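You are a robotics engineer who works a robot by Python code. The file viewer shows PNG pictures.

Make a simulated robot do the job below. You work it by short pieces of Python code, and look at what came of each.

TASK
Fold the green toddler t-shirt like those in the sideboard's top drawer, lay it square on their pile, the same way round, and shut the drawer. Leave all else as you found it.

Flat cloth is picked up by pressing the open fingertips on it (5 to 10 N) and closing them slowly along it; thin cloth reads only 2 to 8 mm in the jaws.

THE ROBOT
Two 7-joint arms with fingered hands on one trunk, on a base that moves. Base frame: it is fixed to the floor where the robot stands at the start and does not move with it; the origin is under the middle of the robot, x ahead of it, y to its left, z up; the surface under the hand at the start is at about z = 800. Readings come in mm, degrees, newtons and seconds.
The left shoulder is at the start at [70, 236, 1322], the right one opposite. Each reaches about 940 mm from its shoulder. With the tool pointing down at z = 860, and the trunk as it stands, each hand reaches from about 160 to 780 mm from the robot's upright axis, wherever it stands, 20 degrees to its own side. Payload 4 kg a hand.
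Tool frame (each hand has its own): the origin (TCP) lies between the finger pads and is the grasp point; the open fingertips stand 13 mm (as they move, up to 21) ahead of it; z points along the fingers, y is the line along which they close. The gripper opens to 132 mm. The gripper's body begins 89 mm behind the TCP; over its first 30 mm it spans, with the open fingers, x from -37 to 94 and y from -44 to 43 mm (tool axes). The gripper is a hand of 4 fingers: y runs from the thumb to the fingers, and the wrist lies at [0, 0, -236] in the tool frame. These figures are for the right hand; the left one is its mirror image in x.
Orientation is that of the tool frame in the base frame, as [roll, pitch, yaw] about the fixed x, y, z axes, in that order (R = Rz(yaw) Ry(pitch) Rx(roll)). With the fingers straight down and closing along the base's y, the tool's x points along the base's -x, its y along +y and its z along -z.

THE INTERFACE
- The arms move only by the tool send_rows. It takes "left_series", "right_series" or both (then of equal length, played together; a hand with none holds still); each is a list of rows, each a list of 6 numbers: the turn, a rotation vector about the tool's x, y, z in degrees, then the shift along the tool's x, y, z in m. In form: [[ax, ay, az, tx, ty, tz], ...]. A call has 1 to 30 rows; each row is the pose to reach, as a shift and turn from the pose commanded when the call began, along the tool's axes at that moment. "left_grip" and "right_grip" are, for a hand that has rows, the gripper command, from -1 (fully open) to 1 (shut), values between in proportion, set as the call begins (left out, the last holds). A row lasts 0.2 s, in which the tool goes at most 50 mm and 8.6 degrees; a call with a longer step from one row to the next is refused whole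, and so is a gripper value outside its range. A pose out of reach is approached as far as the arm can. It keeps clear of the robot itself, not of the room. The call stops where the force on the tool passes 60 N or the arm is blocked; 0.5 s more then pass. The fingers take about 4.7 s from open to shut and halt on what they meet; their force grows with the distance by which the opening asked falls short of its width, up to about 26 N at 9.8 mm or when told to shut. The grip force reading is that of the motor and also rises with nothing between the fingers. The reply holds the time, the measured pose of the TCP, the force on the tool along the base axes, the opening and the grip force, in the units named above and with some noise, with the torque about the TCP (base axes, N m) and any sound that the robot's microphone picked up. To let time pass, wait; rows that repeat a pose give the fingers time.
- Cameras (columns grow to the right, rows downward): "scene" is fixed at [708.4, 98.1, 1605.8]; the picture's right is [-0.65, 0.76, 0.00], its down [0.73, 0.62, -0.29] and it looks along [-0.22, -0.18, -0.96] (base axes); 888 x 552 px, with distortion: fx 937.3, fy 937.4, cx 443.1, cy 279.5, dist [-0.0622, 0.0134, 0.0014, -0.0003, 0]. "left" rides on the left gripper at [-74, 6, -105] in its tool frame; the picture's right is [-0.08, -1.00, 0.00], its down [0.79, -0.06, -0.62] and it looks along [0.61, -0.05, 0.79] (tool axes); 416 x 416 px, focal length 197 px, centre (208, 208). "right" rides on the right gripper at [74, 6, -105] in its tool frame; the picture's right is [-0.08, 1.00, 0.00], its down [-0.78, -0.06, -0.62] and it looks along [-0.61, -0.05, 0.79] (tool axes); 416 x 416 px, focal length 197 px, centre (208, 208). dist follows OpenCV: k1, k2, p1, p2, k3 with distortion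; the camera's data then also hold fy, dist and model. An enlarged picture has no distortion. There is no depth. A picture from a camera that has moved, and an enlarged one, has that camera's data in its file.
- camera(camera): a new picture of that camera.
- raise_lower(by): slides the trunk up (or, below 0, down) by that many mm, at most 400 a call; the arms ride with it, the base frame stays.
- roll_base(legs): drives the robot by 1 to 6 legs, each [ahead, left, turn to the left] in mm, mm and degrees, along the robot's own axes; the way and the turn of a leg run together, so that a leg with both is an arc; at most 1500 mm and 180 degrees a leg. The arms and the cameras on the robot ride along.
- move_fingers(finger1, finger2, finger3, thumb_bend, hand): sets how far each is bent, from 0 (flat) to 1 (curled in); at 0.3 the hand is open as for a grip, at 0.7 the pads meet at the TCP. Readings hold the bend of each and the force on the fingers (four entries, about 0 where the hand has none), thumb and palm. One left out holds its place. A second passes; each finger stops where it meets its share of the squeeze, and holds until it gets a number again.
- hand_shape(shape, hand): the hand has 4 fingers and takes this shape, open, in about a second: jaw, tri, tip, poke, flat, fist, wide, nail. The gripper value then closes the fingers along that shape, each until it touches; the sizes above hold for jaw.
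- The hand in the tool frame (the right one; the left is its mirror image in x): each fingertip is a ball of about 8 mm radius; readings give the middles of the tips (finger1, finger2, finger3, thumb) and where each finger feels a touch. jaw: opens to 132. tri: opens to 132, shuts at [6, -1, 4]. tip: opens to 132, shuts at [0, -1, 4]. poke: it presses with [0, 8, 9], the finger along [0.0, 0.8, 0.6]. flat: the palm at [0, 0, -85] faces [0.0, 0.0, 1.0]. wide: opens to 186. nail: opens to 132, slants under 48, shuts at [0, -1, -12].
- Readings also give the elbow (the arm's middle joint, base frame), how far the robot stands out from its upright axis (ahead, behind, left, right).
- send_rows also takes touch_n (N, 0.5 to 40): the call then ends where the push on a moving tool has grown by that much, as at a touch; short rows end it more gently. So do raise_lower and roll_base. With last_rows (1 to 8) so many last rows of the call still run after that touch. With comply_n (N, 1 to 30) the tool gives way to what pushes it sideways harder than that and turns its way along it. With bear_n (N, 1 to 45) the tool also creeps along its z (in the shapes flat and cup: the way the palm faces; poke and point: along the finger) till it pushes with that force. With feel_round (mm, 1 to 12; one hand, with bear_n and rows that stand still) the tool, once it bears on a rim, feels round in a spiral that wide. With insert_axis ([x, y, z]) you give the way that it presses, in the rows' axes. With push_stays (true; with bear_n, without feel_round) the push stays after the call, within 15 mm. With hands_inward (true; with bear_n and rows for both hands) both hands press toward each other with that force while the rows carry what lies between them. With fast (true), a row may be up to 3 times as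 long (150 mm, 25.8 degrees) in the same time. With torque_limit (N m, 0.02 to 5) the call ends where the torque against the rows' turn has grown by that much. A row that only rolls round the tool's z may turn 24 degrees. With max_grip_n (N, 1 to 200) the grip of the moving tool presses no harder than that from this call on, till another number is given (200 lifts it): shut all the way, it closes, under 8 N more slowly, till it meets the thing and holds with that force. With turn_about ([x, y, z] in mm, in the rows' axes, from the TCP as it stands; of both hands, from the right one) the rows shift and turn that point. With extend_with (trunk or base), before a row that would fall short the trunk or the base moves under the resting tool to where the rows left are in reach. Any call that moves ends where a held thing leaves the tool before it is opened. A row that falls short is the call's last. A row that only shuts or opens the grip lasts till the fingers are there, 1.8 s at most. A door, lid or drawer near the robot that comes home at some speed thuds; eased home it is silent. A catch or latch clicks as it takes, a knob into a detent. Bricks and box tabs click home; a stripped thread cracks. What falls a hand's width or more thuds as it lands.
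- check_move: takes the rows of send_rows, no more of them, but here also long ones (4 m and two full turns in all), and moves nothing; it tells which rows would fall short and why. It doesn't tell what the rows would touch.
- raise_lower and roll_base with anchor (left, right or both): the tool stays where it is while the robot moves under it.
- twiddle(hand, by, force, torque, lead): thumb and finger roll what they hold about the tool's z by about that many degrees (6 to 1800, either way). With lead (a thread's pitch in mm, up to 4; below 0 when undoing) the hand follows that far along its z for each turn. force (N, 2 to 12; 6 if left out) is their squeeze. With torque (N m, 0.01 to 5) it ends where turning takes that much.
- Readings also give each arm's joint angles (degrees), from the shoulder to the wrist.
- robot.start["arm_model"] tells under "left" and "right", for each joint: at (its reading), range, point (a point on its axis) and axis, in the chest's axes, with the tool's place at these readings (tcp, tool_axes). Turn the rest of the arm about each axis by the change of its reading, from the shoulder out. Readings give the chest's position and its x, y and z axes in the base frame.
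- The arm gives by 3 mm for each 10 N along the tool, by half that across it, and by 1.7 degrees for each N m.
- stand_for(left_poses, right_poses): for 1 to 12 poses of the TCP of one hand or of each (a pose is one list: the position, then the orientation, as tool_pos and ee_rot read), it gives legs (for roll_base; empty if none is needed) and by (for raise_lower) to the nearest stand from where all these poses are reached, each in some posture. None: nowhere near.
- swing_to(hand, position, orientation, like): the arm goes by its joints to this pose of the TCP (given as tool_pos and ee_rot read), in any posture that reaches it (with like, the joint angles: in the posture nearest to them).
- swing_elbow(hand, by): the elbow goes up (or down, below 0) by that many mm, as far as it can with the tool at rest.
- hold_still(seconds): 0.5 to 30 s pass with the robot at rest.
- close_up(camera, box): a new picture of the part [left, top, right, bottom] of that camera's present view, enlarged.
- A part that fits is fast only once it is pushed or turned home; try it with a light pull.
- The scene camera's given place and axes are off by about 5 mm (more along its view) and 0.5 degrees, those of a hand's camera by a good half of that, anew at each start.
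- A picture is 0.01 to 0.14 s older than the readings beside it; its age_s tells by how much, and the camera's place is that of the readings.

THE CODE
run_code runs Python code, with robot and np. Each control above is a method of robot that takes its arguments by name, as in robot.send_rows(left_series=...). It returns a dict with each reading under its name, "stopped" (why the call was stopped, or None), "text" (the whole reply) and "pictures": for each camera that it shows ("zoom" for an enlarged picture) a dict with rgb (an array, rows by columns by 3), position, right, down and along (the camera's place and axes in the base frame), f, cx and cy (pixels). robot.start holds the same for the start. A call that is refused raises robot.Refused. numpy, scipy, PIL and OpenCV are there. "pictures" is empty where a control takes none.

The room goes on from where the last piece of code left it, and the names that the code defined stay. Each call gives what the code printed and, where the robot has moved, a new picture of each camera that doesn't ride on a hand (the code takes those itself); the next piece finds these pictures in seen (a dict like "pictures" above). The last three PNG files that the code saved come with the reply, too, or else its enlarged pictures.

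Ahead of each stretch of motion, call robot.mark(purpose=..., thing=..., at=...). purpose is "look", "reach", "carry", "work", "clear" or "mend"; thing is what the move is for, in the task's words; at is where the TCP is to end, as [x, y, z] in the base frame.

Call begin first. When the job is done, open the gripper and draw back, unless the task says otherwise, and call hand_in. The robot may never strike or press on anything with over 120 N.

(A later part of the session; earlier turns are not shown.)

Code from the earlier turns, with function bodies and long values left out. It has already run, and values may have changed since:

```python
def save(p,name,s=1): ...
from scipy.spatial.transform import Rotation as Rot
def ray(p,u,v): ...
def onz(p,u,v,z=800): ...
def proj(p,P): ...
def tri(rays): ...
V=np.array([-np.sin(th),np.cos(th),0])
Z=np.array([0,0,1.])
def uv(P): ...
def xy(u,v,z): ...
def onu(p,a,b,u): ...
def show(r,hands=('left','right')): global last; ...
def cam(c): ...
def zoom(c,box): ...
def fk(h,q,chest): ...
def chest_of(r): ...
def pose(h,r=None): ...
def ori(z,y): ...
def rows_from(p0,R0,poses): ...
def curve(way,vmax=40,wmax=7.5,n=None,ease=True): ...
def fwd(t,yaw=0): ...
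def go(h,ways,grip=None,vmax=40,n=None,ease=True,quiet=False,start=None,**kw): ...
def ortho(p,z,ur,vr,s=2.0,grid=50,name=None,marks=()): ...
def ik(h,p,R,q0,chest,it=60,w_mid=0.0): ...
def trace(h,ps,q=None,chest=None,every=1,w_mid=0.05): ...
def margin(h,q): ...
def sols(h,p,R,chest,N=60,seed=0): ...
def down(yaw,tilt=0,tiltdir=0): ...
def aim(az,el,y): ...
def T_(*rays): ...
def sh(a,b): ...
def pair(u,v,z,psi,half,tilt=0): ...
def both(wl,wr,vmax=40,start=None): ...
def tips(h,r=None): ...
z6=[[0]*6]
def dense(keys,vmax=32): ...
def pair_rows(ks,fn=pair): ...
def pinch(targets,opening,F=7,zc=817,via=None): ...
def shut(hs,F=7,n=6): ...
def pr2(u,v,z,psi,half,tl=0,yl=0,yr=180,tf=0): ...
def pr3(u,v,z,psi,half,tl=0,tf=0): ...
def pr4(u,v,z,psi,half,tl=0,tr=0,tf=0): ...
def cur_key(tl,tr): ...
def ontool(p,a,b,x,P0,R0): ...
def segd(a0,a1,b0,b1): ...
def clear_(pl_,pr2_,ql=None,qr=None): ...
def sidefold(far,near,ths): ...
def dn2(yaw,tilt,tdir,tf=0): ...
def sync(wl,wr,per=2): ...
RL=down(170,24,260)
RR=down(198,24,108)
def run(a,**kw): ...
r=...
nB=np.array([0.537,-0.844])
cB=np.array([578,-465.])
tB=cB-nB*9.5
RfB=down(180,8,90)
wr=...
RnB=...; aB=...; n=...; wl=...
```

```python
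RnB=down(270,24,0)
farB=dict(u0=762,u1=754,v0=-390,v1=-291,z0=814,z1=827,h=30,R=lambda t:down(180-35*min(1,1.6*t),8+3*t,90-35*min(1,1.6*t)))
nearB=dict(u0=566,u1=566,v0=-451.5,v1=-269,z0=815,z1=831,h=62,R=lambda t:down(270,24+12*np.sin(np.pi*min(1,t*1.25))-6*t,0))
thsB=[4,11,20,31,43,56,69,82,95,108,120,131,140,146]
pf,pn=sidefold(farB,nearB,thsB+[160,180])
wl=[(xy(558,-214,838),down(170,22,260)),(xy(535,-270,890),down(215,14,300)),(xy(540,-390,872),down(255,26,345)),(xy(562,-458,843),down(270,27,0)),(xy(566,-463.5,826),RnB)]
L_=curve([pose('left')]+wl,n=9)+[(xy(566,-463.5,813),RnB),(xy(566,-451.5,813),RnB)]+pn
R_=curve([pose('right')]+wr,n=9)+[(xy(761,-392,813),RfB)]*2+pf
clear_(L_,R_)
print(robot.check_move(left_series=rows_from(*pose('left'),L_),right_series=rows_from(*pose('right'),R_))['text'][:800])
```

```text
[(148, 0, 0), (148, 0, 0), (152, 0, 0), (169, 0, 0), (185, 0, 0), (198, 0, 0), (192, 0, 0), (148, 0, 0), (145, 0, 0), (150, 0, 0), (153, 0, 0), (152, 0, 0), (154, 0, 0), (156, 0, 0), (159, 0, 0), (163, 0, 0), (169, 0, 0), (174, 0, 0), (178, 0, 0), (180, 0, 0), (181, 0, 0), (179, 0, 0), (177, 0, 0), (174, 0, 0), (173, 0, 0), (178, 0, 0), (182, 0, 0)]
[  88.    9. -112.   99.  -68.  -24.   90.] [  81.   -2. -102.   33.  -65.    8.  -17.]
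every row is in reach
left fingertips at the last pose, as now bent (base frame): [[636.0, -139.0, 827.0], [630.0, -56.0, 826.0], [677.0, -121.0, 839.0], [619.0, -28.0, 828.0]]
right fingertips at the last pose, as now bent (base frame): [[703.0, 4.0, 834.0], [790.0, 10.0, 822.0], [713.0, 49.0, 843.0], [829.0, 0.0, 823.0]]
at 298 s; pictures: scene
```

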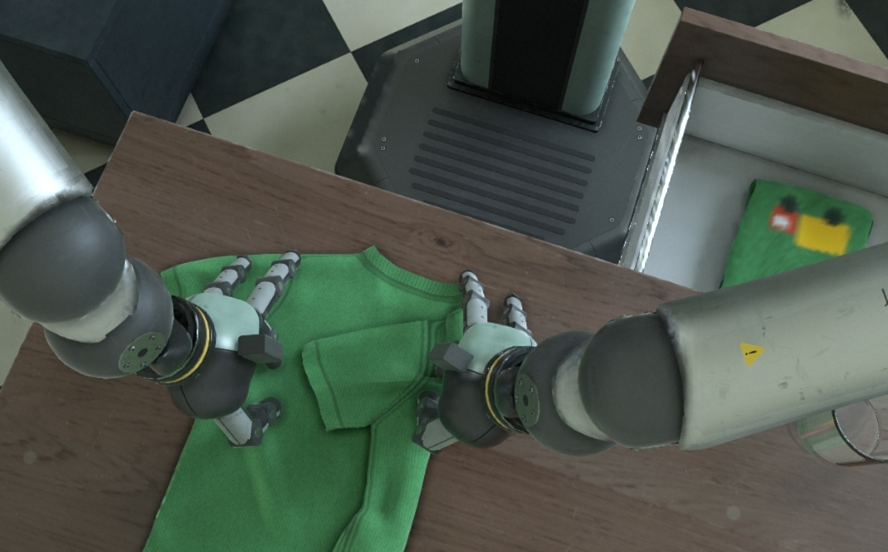

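```python
robot.mark(purpose='reach',thing='other cuff and side seam of the green t-shirt',at=xy(566,-463,814).tolist())
wl=[(xy(558.5,-216,822),down(170,24,260)),(xy(557,-214,842),down(170,22,260)),(xy(535,-270,890),down(215,14,300)),(xy(540,-390,872),down(255,26,345)),(xy(562,-458,846),down(270,27,0)),(xy(566,-463.5,830),RnB)]
wr=[(xy(605.5,-352.5,826),down(200,14,110))]+wr[:-1]+[(xy(761,-392,827),RfB)]
a=both(wl,wr,vmax=30);c=robot.check_move(**a)['text'];print(c[:100],len(a['left_series']))
if c.startswith('every'):
    r=run(a,left_grip=1-27/66)
    print(tips('left'),tips('right'))
    pl=cam('left');pr_=cam('right');save(pl,'l.png',2)
    ortho(pl,803,(480,680),(-540,-340),s=4,name='o.png',marks=[t[:2] for t in tips('left')])
    ortho(pr_,804,(640,830),(-450,-170),s=3,name='o2.png',marks=[t[:2] for t in tips('right')])
```

```text
every row is in reach
left fingertips at the last pose, as now bent (base frame): [[707.0, -321.0, 8 18
t 303.1 stopped None base [152.8, -226.7, 21.2] chest z 1266.8
left uvz [ 564.5 -463.7  829.1] rot [-180.   -24.    21.1] F(uvz) [ 0.1 -0.1  0.1] open 27.2 grip 0.1 q [  80.6  -22.5 -107.9   65.8  -73.   -26.4   89.1] elb [ 436.9 -192.8 1207. ]
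right uvz [ 762.2 -392.   827.8] rot [-180.     7.9  -68.5] F(uvz) [ 0.3 -1.2  0. ] open 22.6 grip 0.0 q [  87.6    2.6 -129.9   36.   -55.2   35.2  -44.9] elb [ 479.3 -495.8 1233. ]
[[ 537.9 -566.7  831.4]
 [ 565.9 -485.   824.6]
 [ 579.7 -565.9  849.4]
 [ 565.9 -440.2  827.3]] [[ 660.1 -416.8  836.5]
 [ 742.1 -390.7  823.1]
 [ 659.  -371.   843.3]
 [ 783.3 -391.3  823.9]]
at 303 s; pictures: scene, l.png, o.png, o2.png
```

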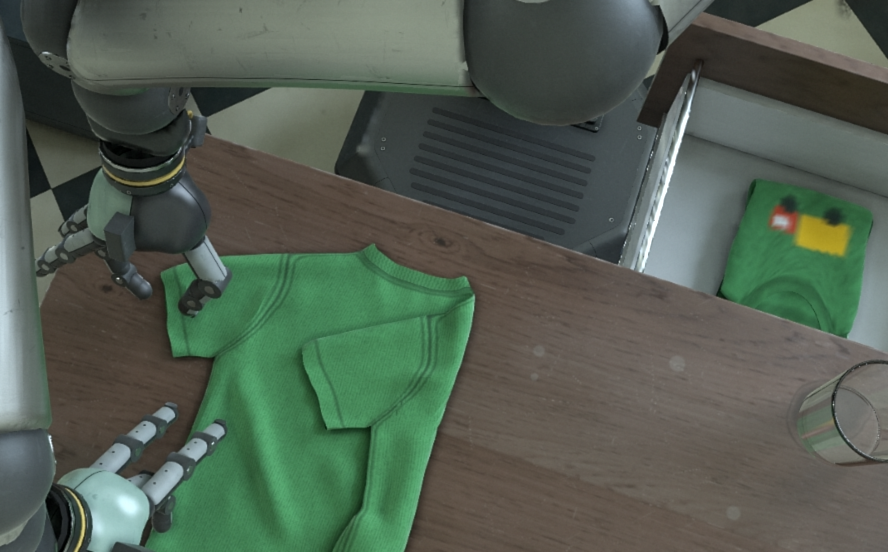

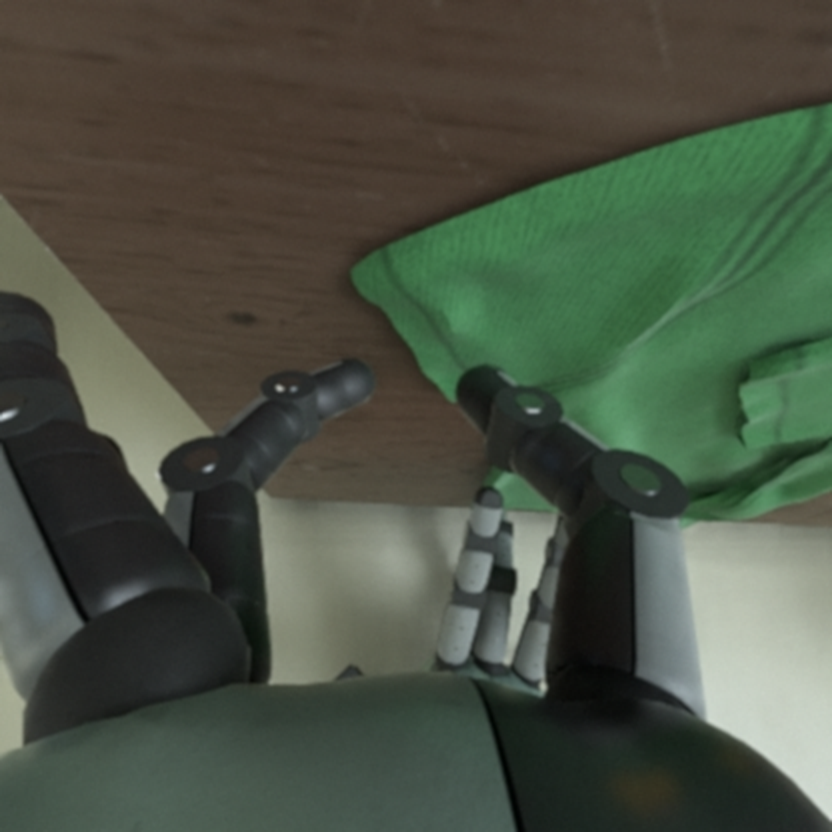

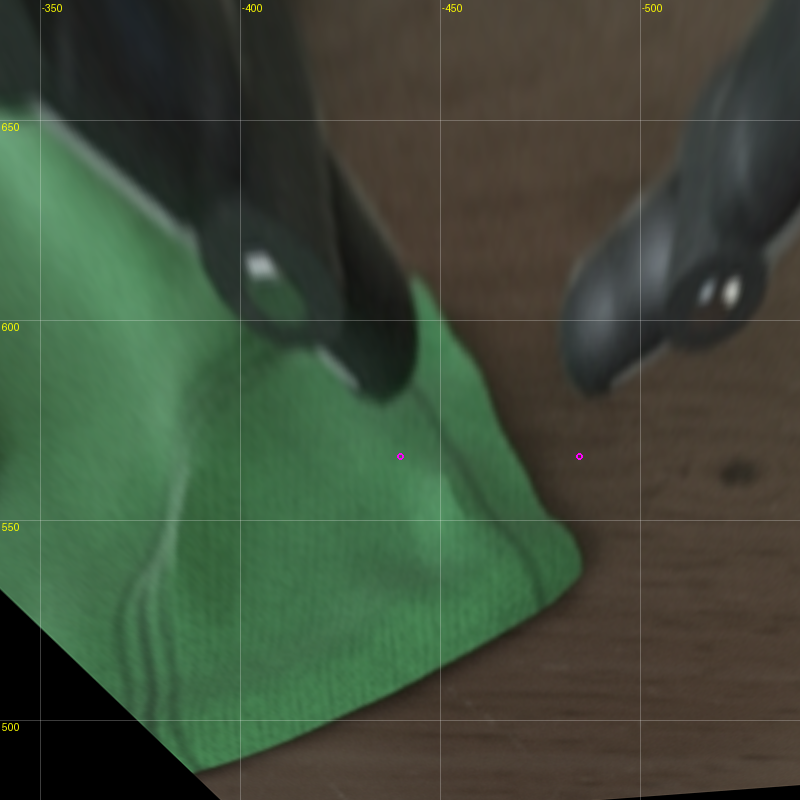

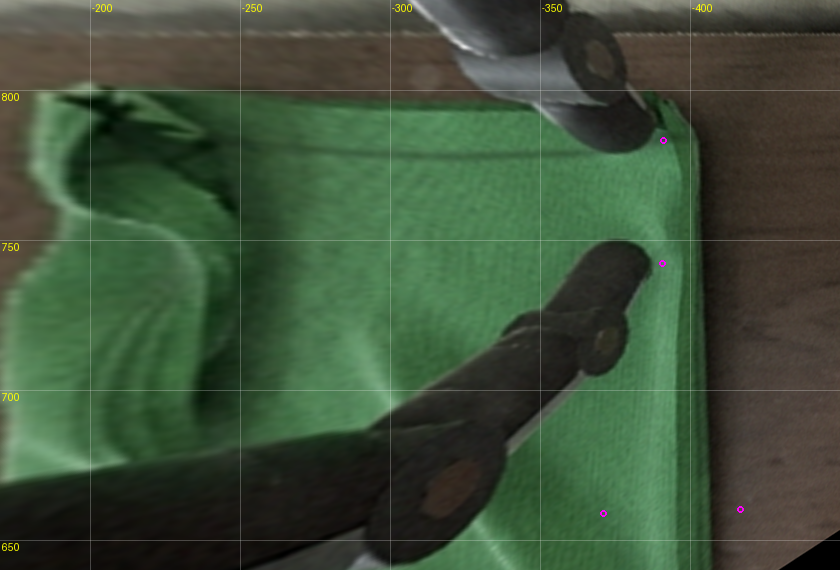

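```python
RnB2=Rot.from_rotvec(np.cross(-Z,-V)*np.radians(2)).as_matrix()@RnB
a={}
for h,(u,v,R) in {'left':(564.5,-461.5,RnB2),'right':(761.5,-392.5,RfB)}.items():
    rr=rows_from(*pose(h),curve([pose(h),(xy(u,v,816),R)],n=3));a[h+'_series']=rr+[rr[-1]]*4
r=run(a,bear_n=7);print(tips('left'),tips('right'))
if not r['stopped']:
    pL,RLc=pose('left')
    rl=rows_from(pL,RLc,[(pL+V*d,RLc) for d in (2,5,8,11,13,13,13,13)])
    r=run(dict(left_series=rl,right_series=z6*8),left_grip=1,right_grip=1,bear_n=7)
    print(tips('left'),tips('right'))
    save(cam('left'),'l.png',2);save(cam('right'),'r.png',2)
    S=cam('scene');ortho(S,806,(430,780),(-500,-40),s=2,name='o.png')
```

```text
t 305.0 stopped None base [152.8, -226.7, 21.2] chest z 1267.0
left uvz [ 566.  -460.8  814. ] rot [178.1 -24.1  22.2] F(uvz) [-0.7 -0.5  9. ] open 26.2 grip 0.0 q [  78.9  -20.9 -108.9   66.2  -69.8  -27.8   88.3] elb [ 438.7 -184.9 1197.2]
right uvz [ 761.5 -392.   813.7] rot [-179.7    7.9  -68.4] F(uvz) [ 0.6 -1.6  7.5] open 22.7 grip 0.0 q [  85.6    1.3 -131.3   33.   -53.7   36.1  -44.9] elb [ 477.1 -487.8 1220. ]
[[ 539.9 -563.8  819.4]
 [ 567.5 -482.1  810.1]
 [ 581.7 -562.2  837.4]
 [ 567.8 -438.8  809.5]] [[ 659.4 -416.9  821.9]
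 [ 741.4 -390.7  808.9]
 [ 658.1 -371.1  828.6]
 [ 782.6 -391.2  809.9]]
t 307.1 stopped None base [152.8, -226.7, 21.3] chest z 1266.9
left uvz [ 566.2 -447.1  813.6] rot [177.9 -24.1  22.3] F(uvz) [-0.7  0.3  6.2] open 0.0 grip 26.1 q [  79.1  -18.3 -108.7   70.   -70.   -28.8   89.2] elb [ 445.8 -169.4 1197. ]
right uvz [ 760.9 -392.   814. ] rot [-179.8    7.9  -68.4] F(uvz) [ 0.2 -0.6  6.4] open 0.0 grip 26.1 q [  85.7    1.6 -131.    33.5  -53.8   35.9  -45. ] elb [ 477.3 -489.8 1221.1]
[[ 543.6 -543.4  812.2]
 [ 568.  -453.4  808.3]
 [ 585.6 -541.1  831.8]
 [ 567.3 -438.4  810. ]] [[ 668.3 -416.1  814.9]
 [ 753.2 -391.6  809. ]
 [ 667.3 -369.2  820.7]
 [ 768.8 -391.8  810.8]]
at 307 s; pictures: scene, l.png, r.png, o.png
```

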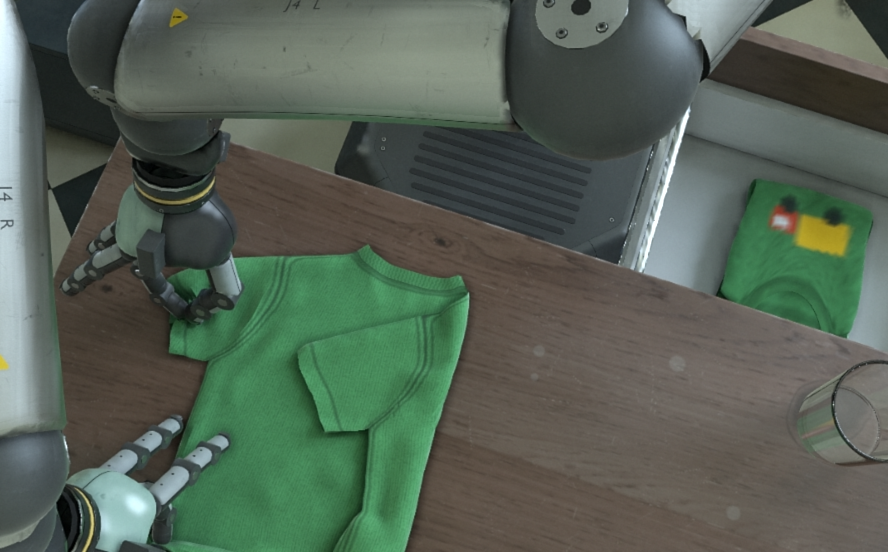

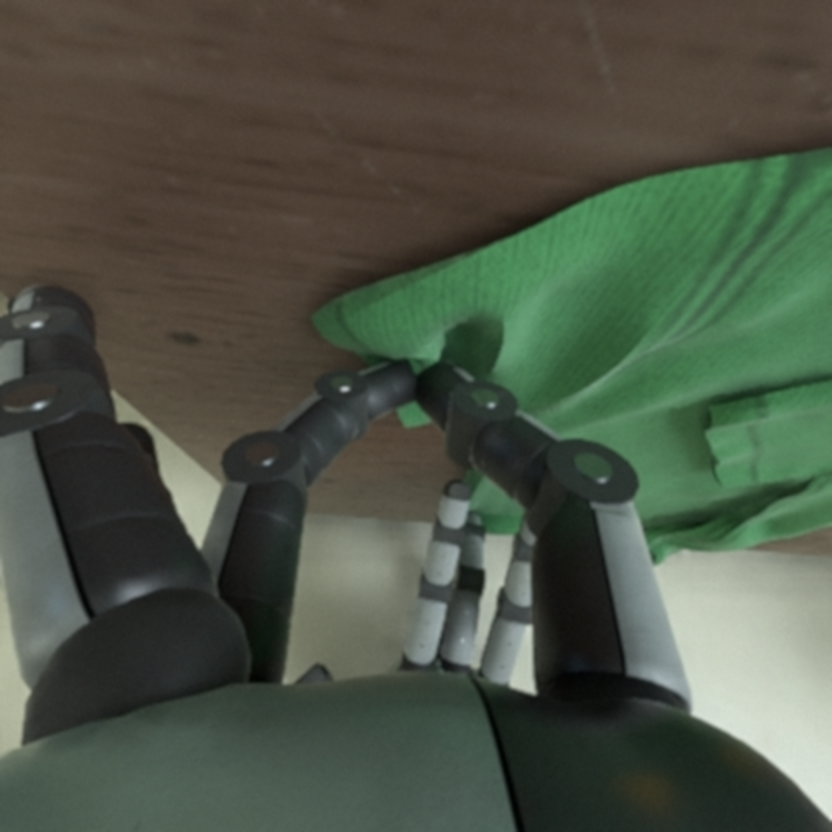

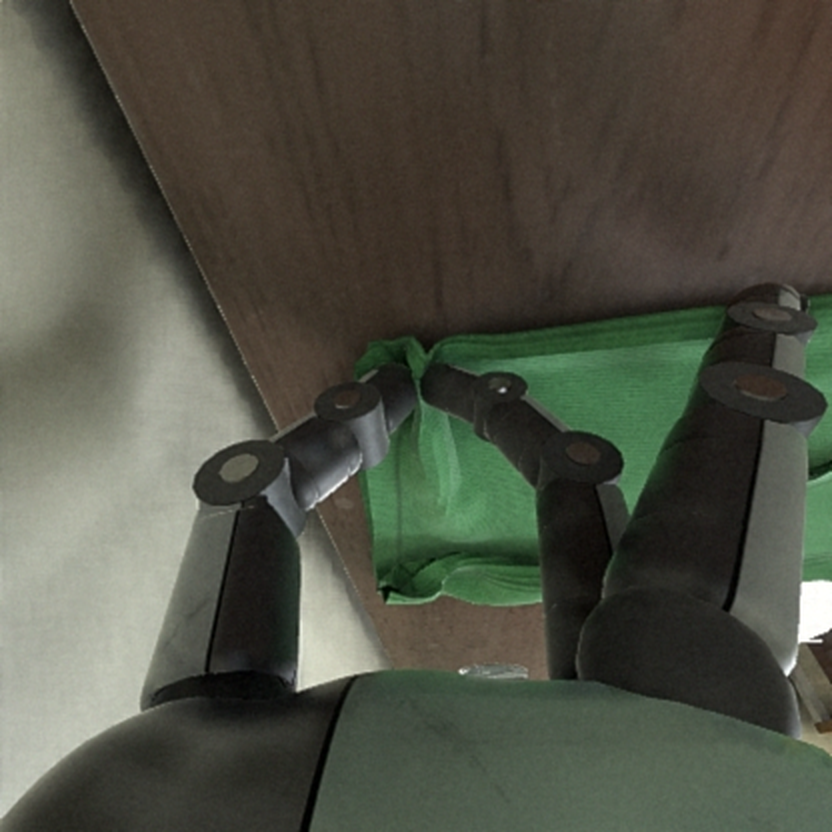

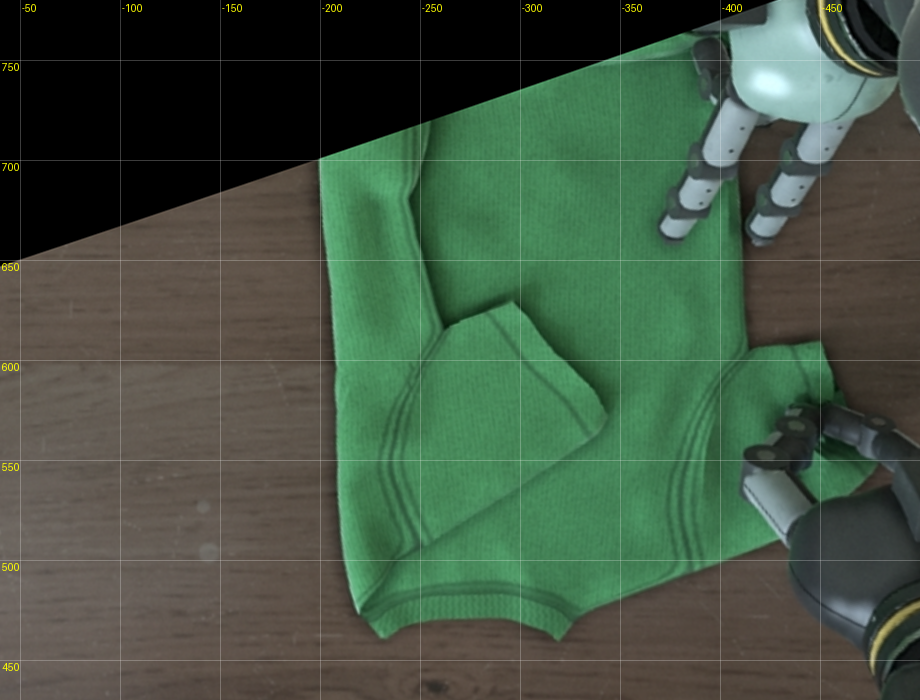

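```python
save(zoom('left',[160,140,260,230]),'z.png',2);save(zoom('scene',[140,260,260,370]),'z2.png',1)
```

```text
at 307 s; pictures: z.png, z2.png
```

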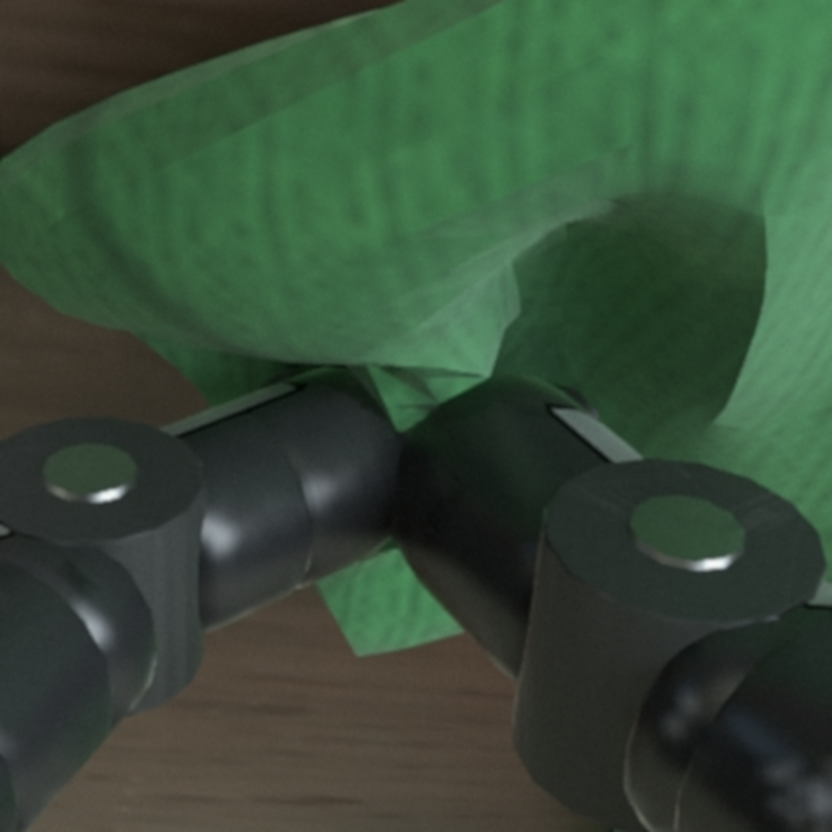

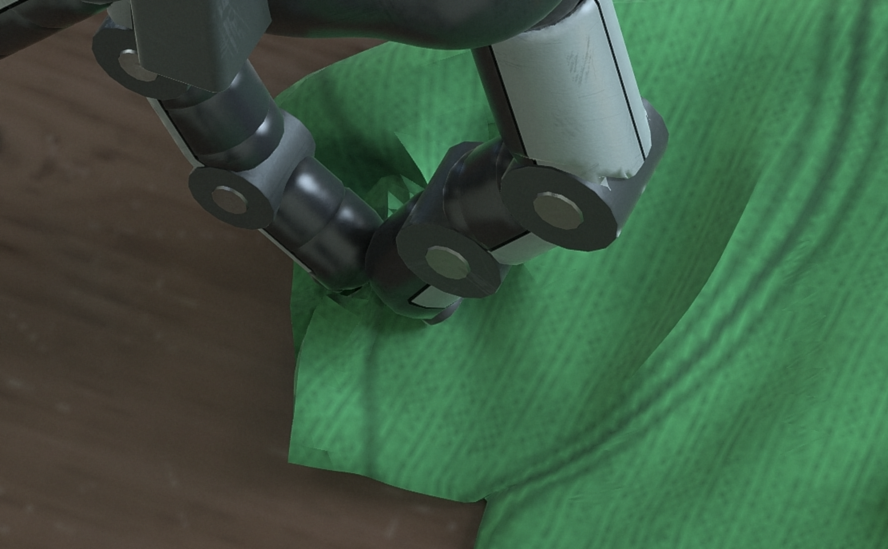

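```python
farB=dict(u0=761,u1=753,v0=-392,v1=-291,z0=814,z1=827,h=30,R=lambda t:down(180-35*min(1,1.6*t),8+3*t,90-35*min(1,1.6*t)))
nearB=dict(u0=566,u1=566,v0=-447,v1=-279,z0=814,z1=831,h=60,R=lambda t:down(270,24+12*np.sin(np.pi*min(1,t*1.25))-6*t,0))
pf,pn=sidefold(farB,nearB,[4,11,20,31,43,56,68,78,83])
a=dict(left_series=rows_from(*pose('left'),pn),right_series=rows_from(*pose('right'),pf))
c=robot.check_move(**a)['text'];print(c[:200])
if c.startswith('every'):
    robot.mark(purpose='work',thing='second side fold of the green t-shirt',at=xy(566,-279,831).tolist())
    r=run(a)
    save(cam('left'),'l.png',2);save(cam('right'),'r.png',2)
```

```text
every row is in reach
left fingertips at the last pose, as now bent (base frame): [[678.0, -240.0, 872.0], [669.0, -146.0, 874.0], [713.0, -224.0, 897.0], [663.0, -133.0, 876.0]]
right fingertips at t
t 309.5 stopped None base [152.8, -226.7, 21.2] chest z 1267.4
left uvz [ 566.4 -374.2  879.1] rot [179.9 -32.9  21.3] F(uvz) [-0.3 -0.4 -0.1] open 0.0 grip 11.5 q [  94.6  -12.5 -115.4   95.1  -73.8  -29.3  109.7] elb [ 465.8 -135.3 1281.1]
right uvz [ 757.1 -347.5  846.7] rot [179.6   9.4 -94.6] F(uvz) [ 0.2 -1.1 -0.2] open 0.0 grip 25.8 q [  87.6    5.6 -114.8   44.3  -61.    19.4  -19.4] elb [ 479.2 -509.  1239.9]
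at 311 s; pictures: scene, l.png, r.png
```

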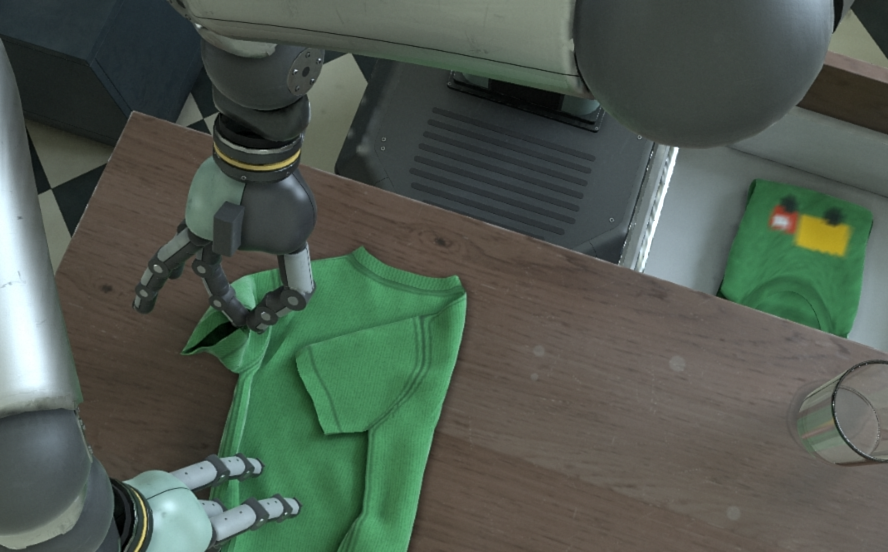

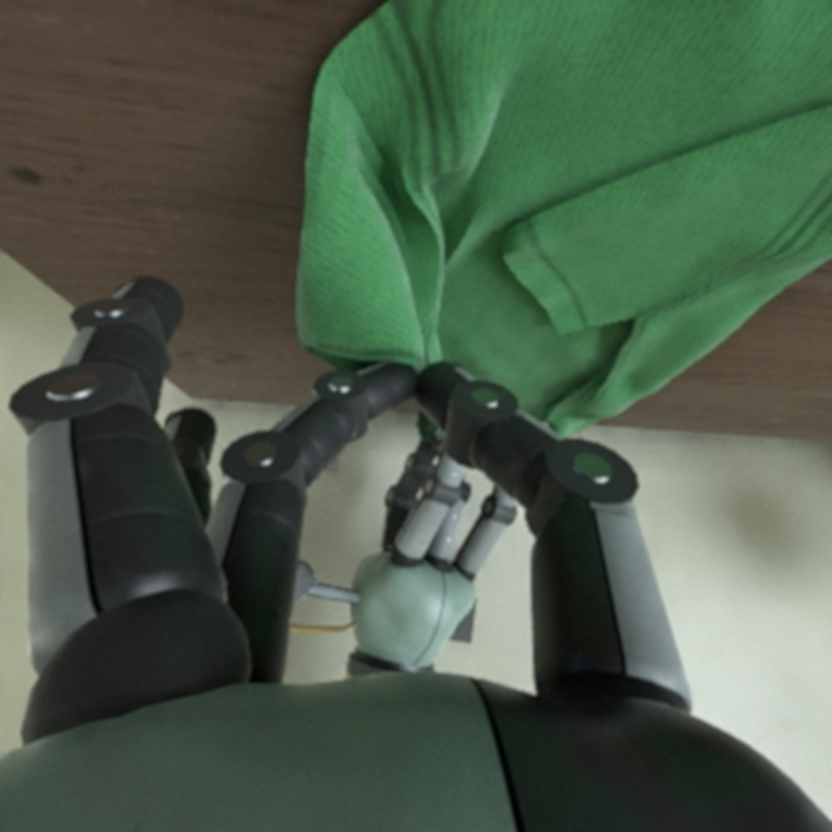

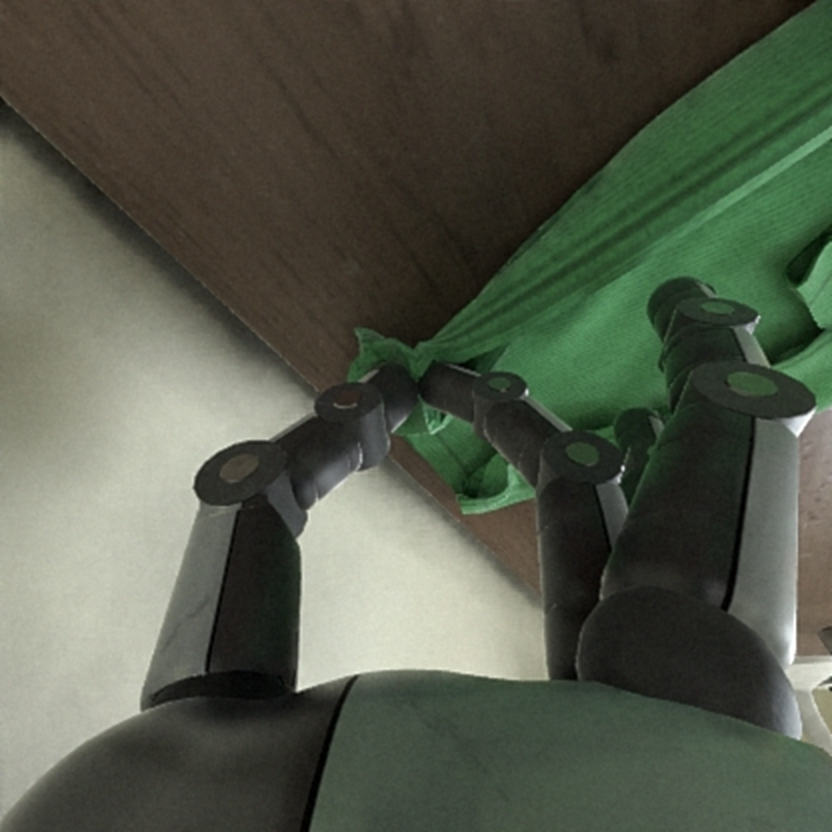

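```python
pf,pn=sidefold(farB,nearB,[87,95,105,116,127,138,147,154,158])
a=dict(left_series=rows_from(*pose('left'),pn),right_series=rows_from(*pose('right'),pf))
c=robot.check_move(**a)['text'];print(c[:100])
if c.startswith('every'):
    r=run(a)
    pl=cam('left');pr_=cam('right');save(pl,'l.png',2)
    ortho(pr_,807,(640,830),(-420,-170),s=3,name='o2.png')
    S=cam('scene');ortho(S,806,(430,780),(-500,-40),s=2,name='o.png')
```

```text
every row is in reach
left fingertips at the last pose, as now bent (base frame): [[640.0, -138.0, 8
t 313.5 stopped None base [152.8, -226.7, 21.3] chest z 1266.3
left uvz [ 565.4 -285.8  850.8] rot [179.9 -18.5  21.7] F(uvz) [-0.  -0.3  0.4] open 0.0 grip 11.6 q [  93.6    4.6 -115.3  100.9  -66.7  -19.7   96. ] elb [ 482.3  -33.1 1275. ]
right uvz [ 754.8 -294.2  836.7] rot [-179.9   10.5 -103.5] F(uvz) [ 0.2 -1.2 -0.5] open 0.0 grip 25.7 q [  85.2    0.5 -111.3   41.9  -61.    13.8   -8.5] elb [ 477.7 -477.3 1225.8]
at 315 s; pictures: scene, l.png, o2.png, o.png
```

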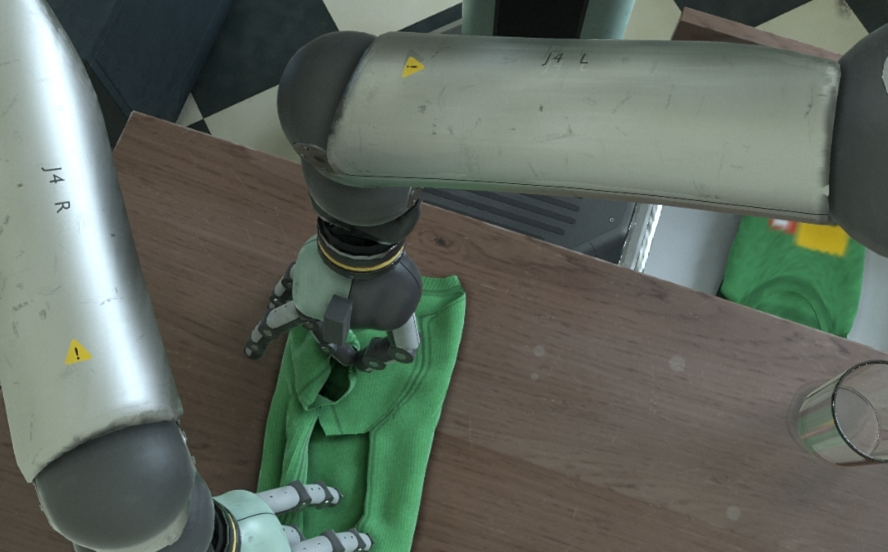

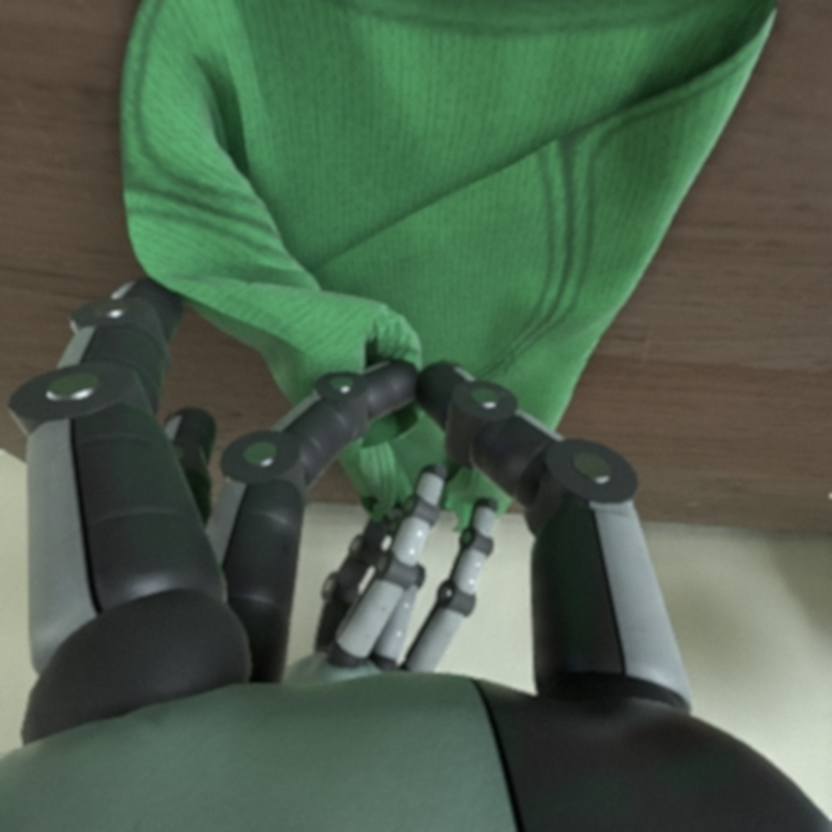

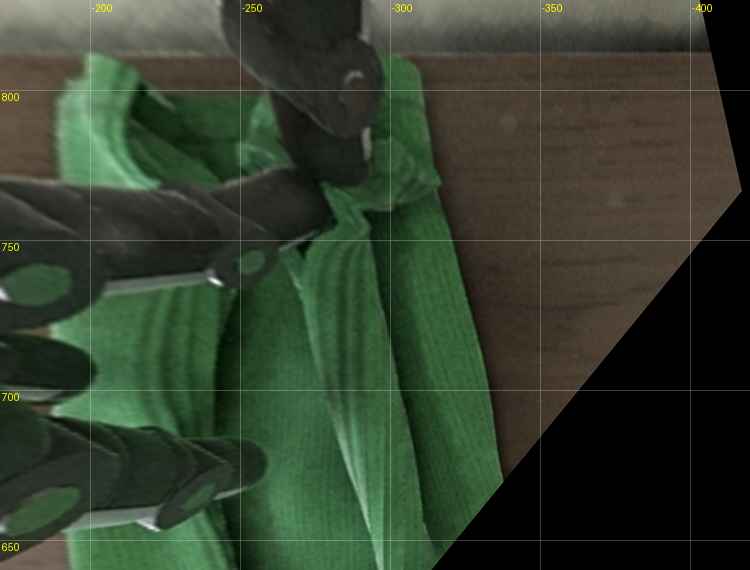

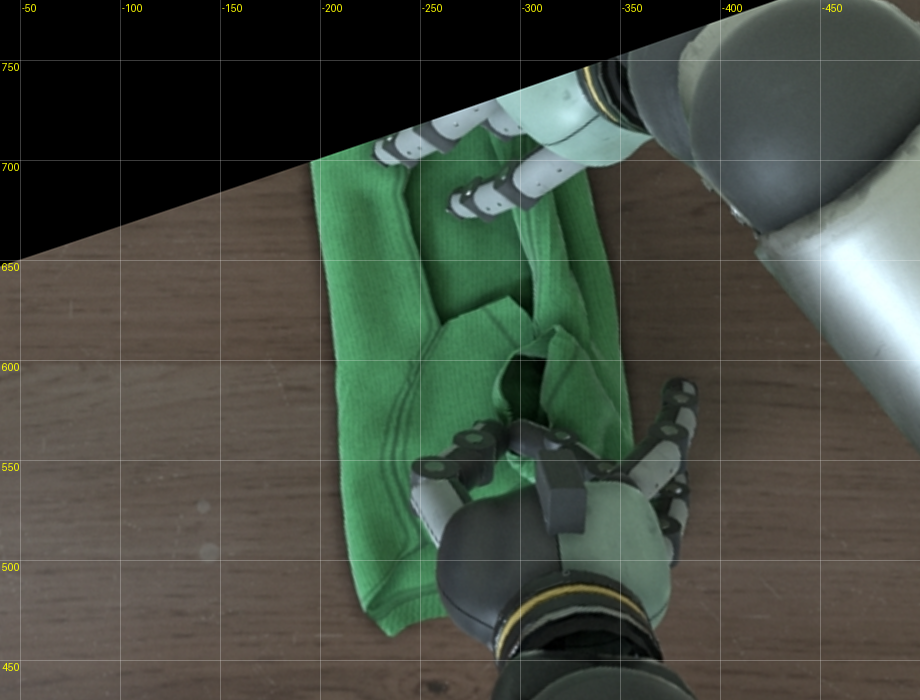

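```python
robot.mark(purpose='work',thing='second side fold of the green t-shirt',at=xy(752,-316,838).tolist())
def RF(yaw,roll,tf): return dn2(yaw,roll,270,tf)   # roll>0: wrist toward +v
fr=[((757,-318,853),down(150,8,60)),((758,-345,853),RF(158,-2,3)),((758,-360,846),RF(165,5,6)),((756,-345,847),RF(168,16,9)),((753,-328,844),RF(168,24,11)),((752,-316,839),RF(168,26,12))]
nr=[(565.5,-287,852),(565.5,-289,854),(565.5,-289,854),(566,-286,850),(566,-282,843),(566,-278,835)]
wr=[(xy(*p),R) for p,R in fr];wl=[(xy(*p),down(270,18,0)) for p in nr]
pl_,pr2_=sync(wl,wr,2.7)
clear_(pl_,pr2_)
a=dict(left_series=rows_from(*pose('left'),pl_),right_series=rows_from(*pose('right'),pr2_))
c=robot.check_move(**a)['text'];print(c[:900])
```

```text
[(178, 0, 0), (182, 0, 0), (182, 0, 0), (181, 0, 0), (180, 0, 0), (177, 0, 0), (174, 0, 0), (168, 0, 0), (148, 0, 0), (129, 0, 0), (115, 0, 0), (101, 0, 59), (114, 0, 102), (124, 0, 123), (131, 0, 133), (139, 0, 144)]
[  88.    7. -112.   98.  -69.  -23.   91.] [  91.  -23. -147.   27.  -48.   56.    6.]
every row is in reach
left fingertips at the last pose, as now bent (base frame): [[637.0, -131.0, 824.0], [633.0, -57.0, 829.0], [678.0, -116.0, 839.0], [626.0, -43.0, 832.0]]
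right fingertips at the last pose, as now bent (base frame): [[744.0, -56.0, 821.0], [809.0, -23.0, 832.0], [742.0, -13.0, 804.0], [824.0, -20.0, 839.0]]
at 315 s; pictures: scene
```

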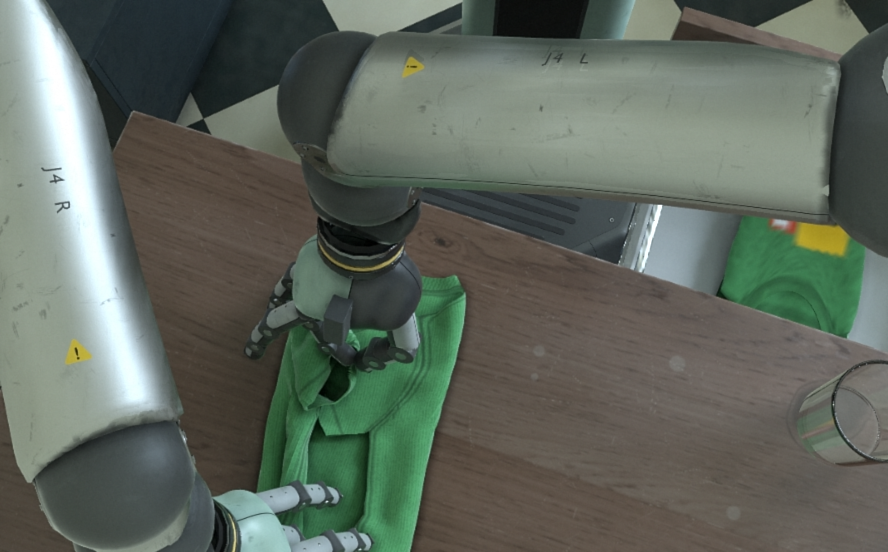

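```python
fr=[((757,-318,853),down(150,8,60)),((758,-345,854),RF(158,-2,2)),((758,-361,847),RF(168,4,3)),((756,-346,848),RF(176,12,5)),((753,-329,845),RF(180,17,6)),((752,-317,839),RF(180,18,7))]
wr=[(xy(*p),R) for p,R in fr]
pl_,pr2_=sync(wl,wr,2.7)
a=dict(left_series=rows_from(*pose('left'),pl_),right_series=rows_from(*pose('right'),pr2_))
c=robot.check_move(**a)['text'];print(c[:900])
if c.startswith('every'):
    r=run(a)
    pl=cam('left');pr_=cam('right');save(pl,'l.png',2);save(pr_,'r.png',2)
    S=cam('scene');ortho(S,806,(430,780),(-500,-40),s=2,name='o.png')
```

```text
every row is in reach
left fingertips at the last pose, as now bent (base frame): [[637.0, -131.0, 824.0], [633.0, -57.0, 829.0], [678.0, -116.0, 839.0], [626.0, -43.0, 832.0]]
right fingertips at the last pose, as now bent (base frame): [[751.0, -71.0, 833.0], [809.0, -25.0, 833.0], [737.0, -29.0, 819.0], [824.0, -19.0, 837.0]]
t 321.3 stopped None base [152.8, -226.7, 21.2] chest z 1265.8
left uvz [ 566.2 -277.5  835.1] rot [-179.9  -17.9   21.3] F(uvz) [-0.2 -0.1  0. ] open 0.0 grip 26.9 q [  92.1    5.5 -116.3  100.1  -65.3  -20.5   93.9] elb [ 482.1  -28.  1264.9]
right uvz [ 751.8 -317.2  838.9] rot [-172.5  -17.6  -71.3] F(uvz) [1.3 1.  0. ] open 0.0 grip 26.1 q [ 63.2 -11.8 -31.6  24.9 -55.9 -85.5 -97.9] elb [ 444.6 -417.1 1138.1]
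at 324 s; pictures: scene, l.png, r.png, o.png
```

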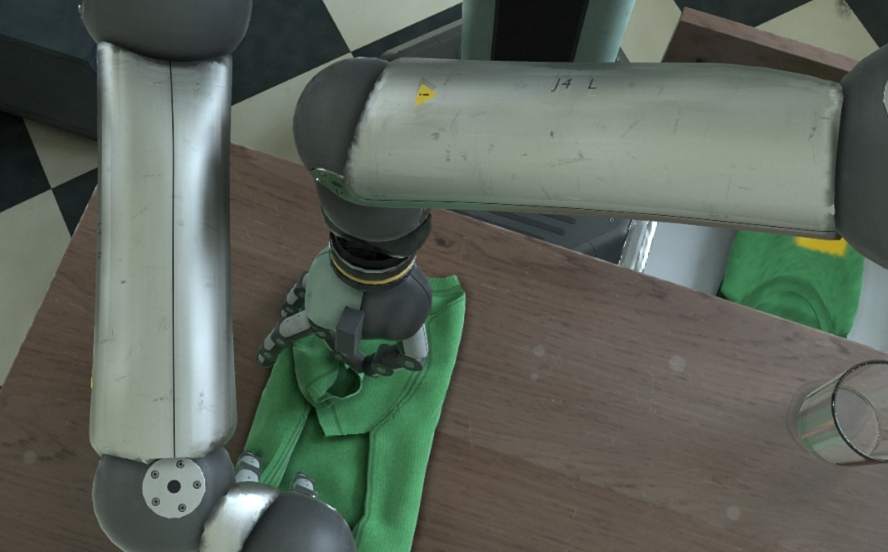

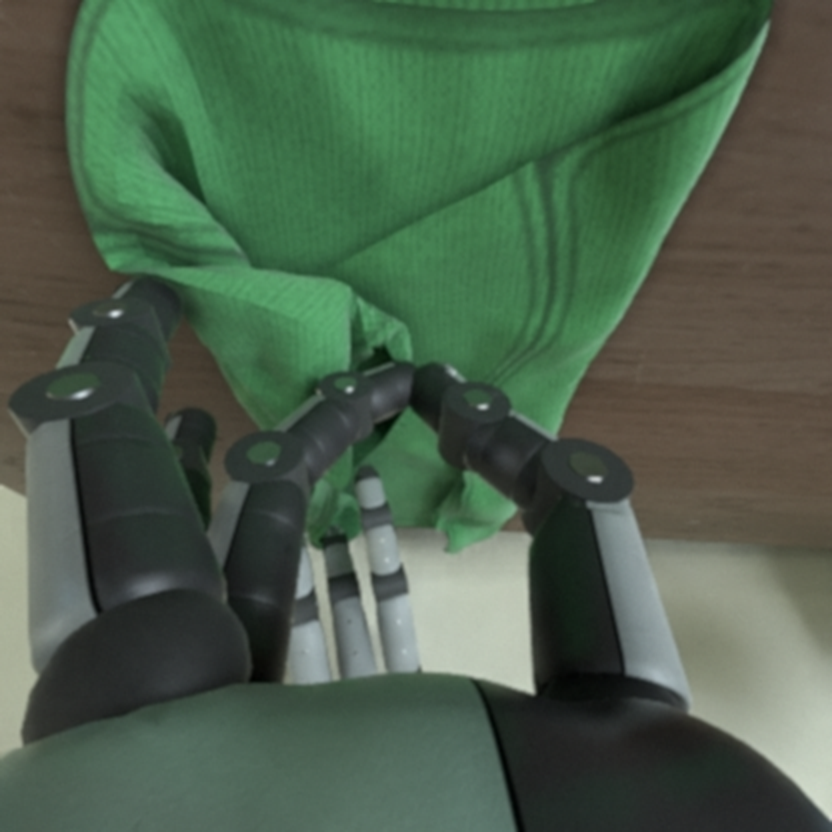

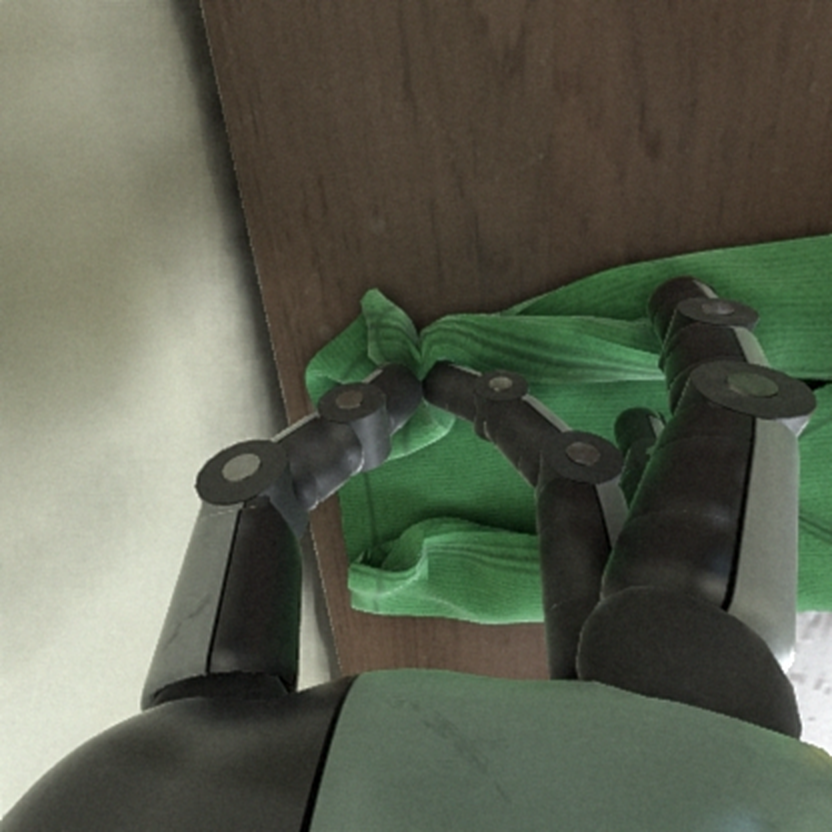

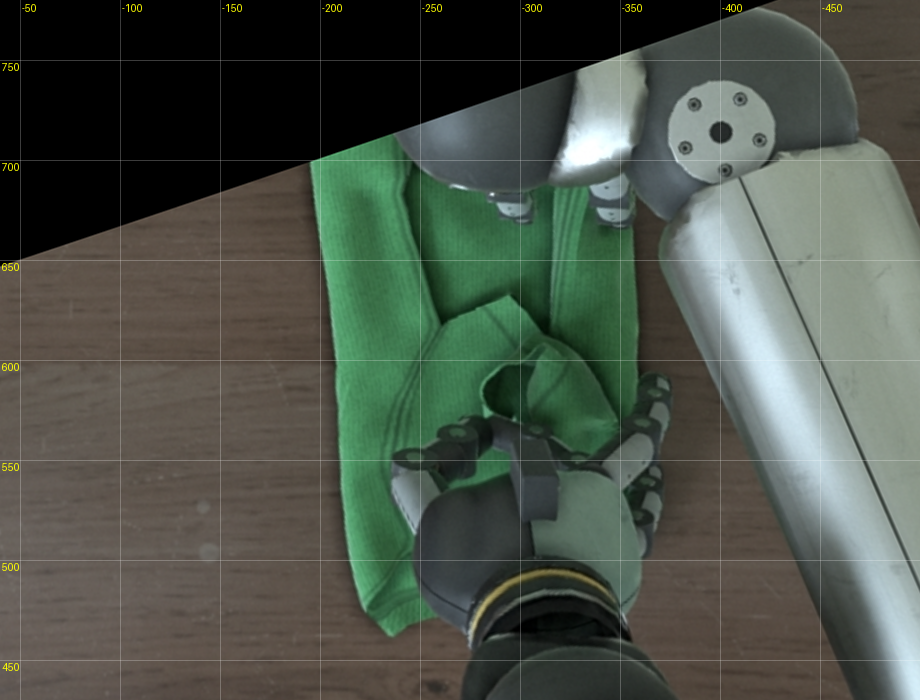

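```python
ortho(pl,807,(450,680),(-400,-170),s=3.5,name='o.png')
ortho(pr_,807,(620,830),(-420,-170),s=3.2,name='o2.png')
print(tips('left'),tips('right'))
```

```text
[[ 545.3 -354.9  824.2]
 [ 567.5 -281.5  829.7]
 [ 589.  -355.8  838.5]
 [ 566.7 -272.4  831.5]] [[ 674.1 -339.   832.6]
 [ 743.4 -318.7  833.5]
 [ 675.4 -295.5  819.1]
 [ 759.4 -318.   836.5]]
at 324 s; pictures: o.png, o2.png
```

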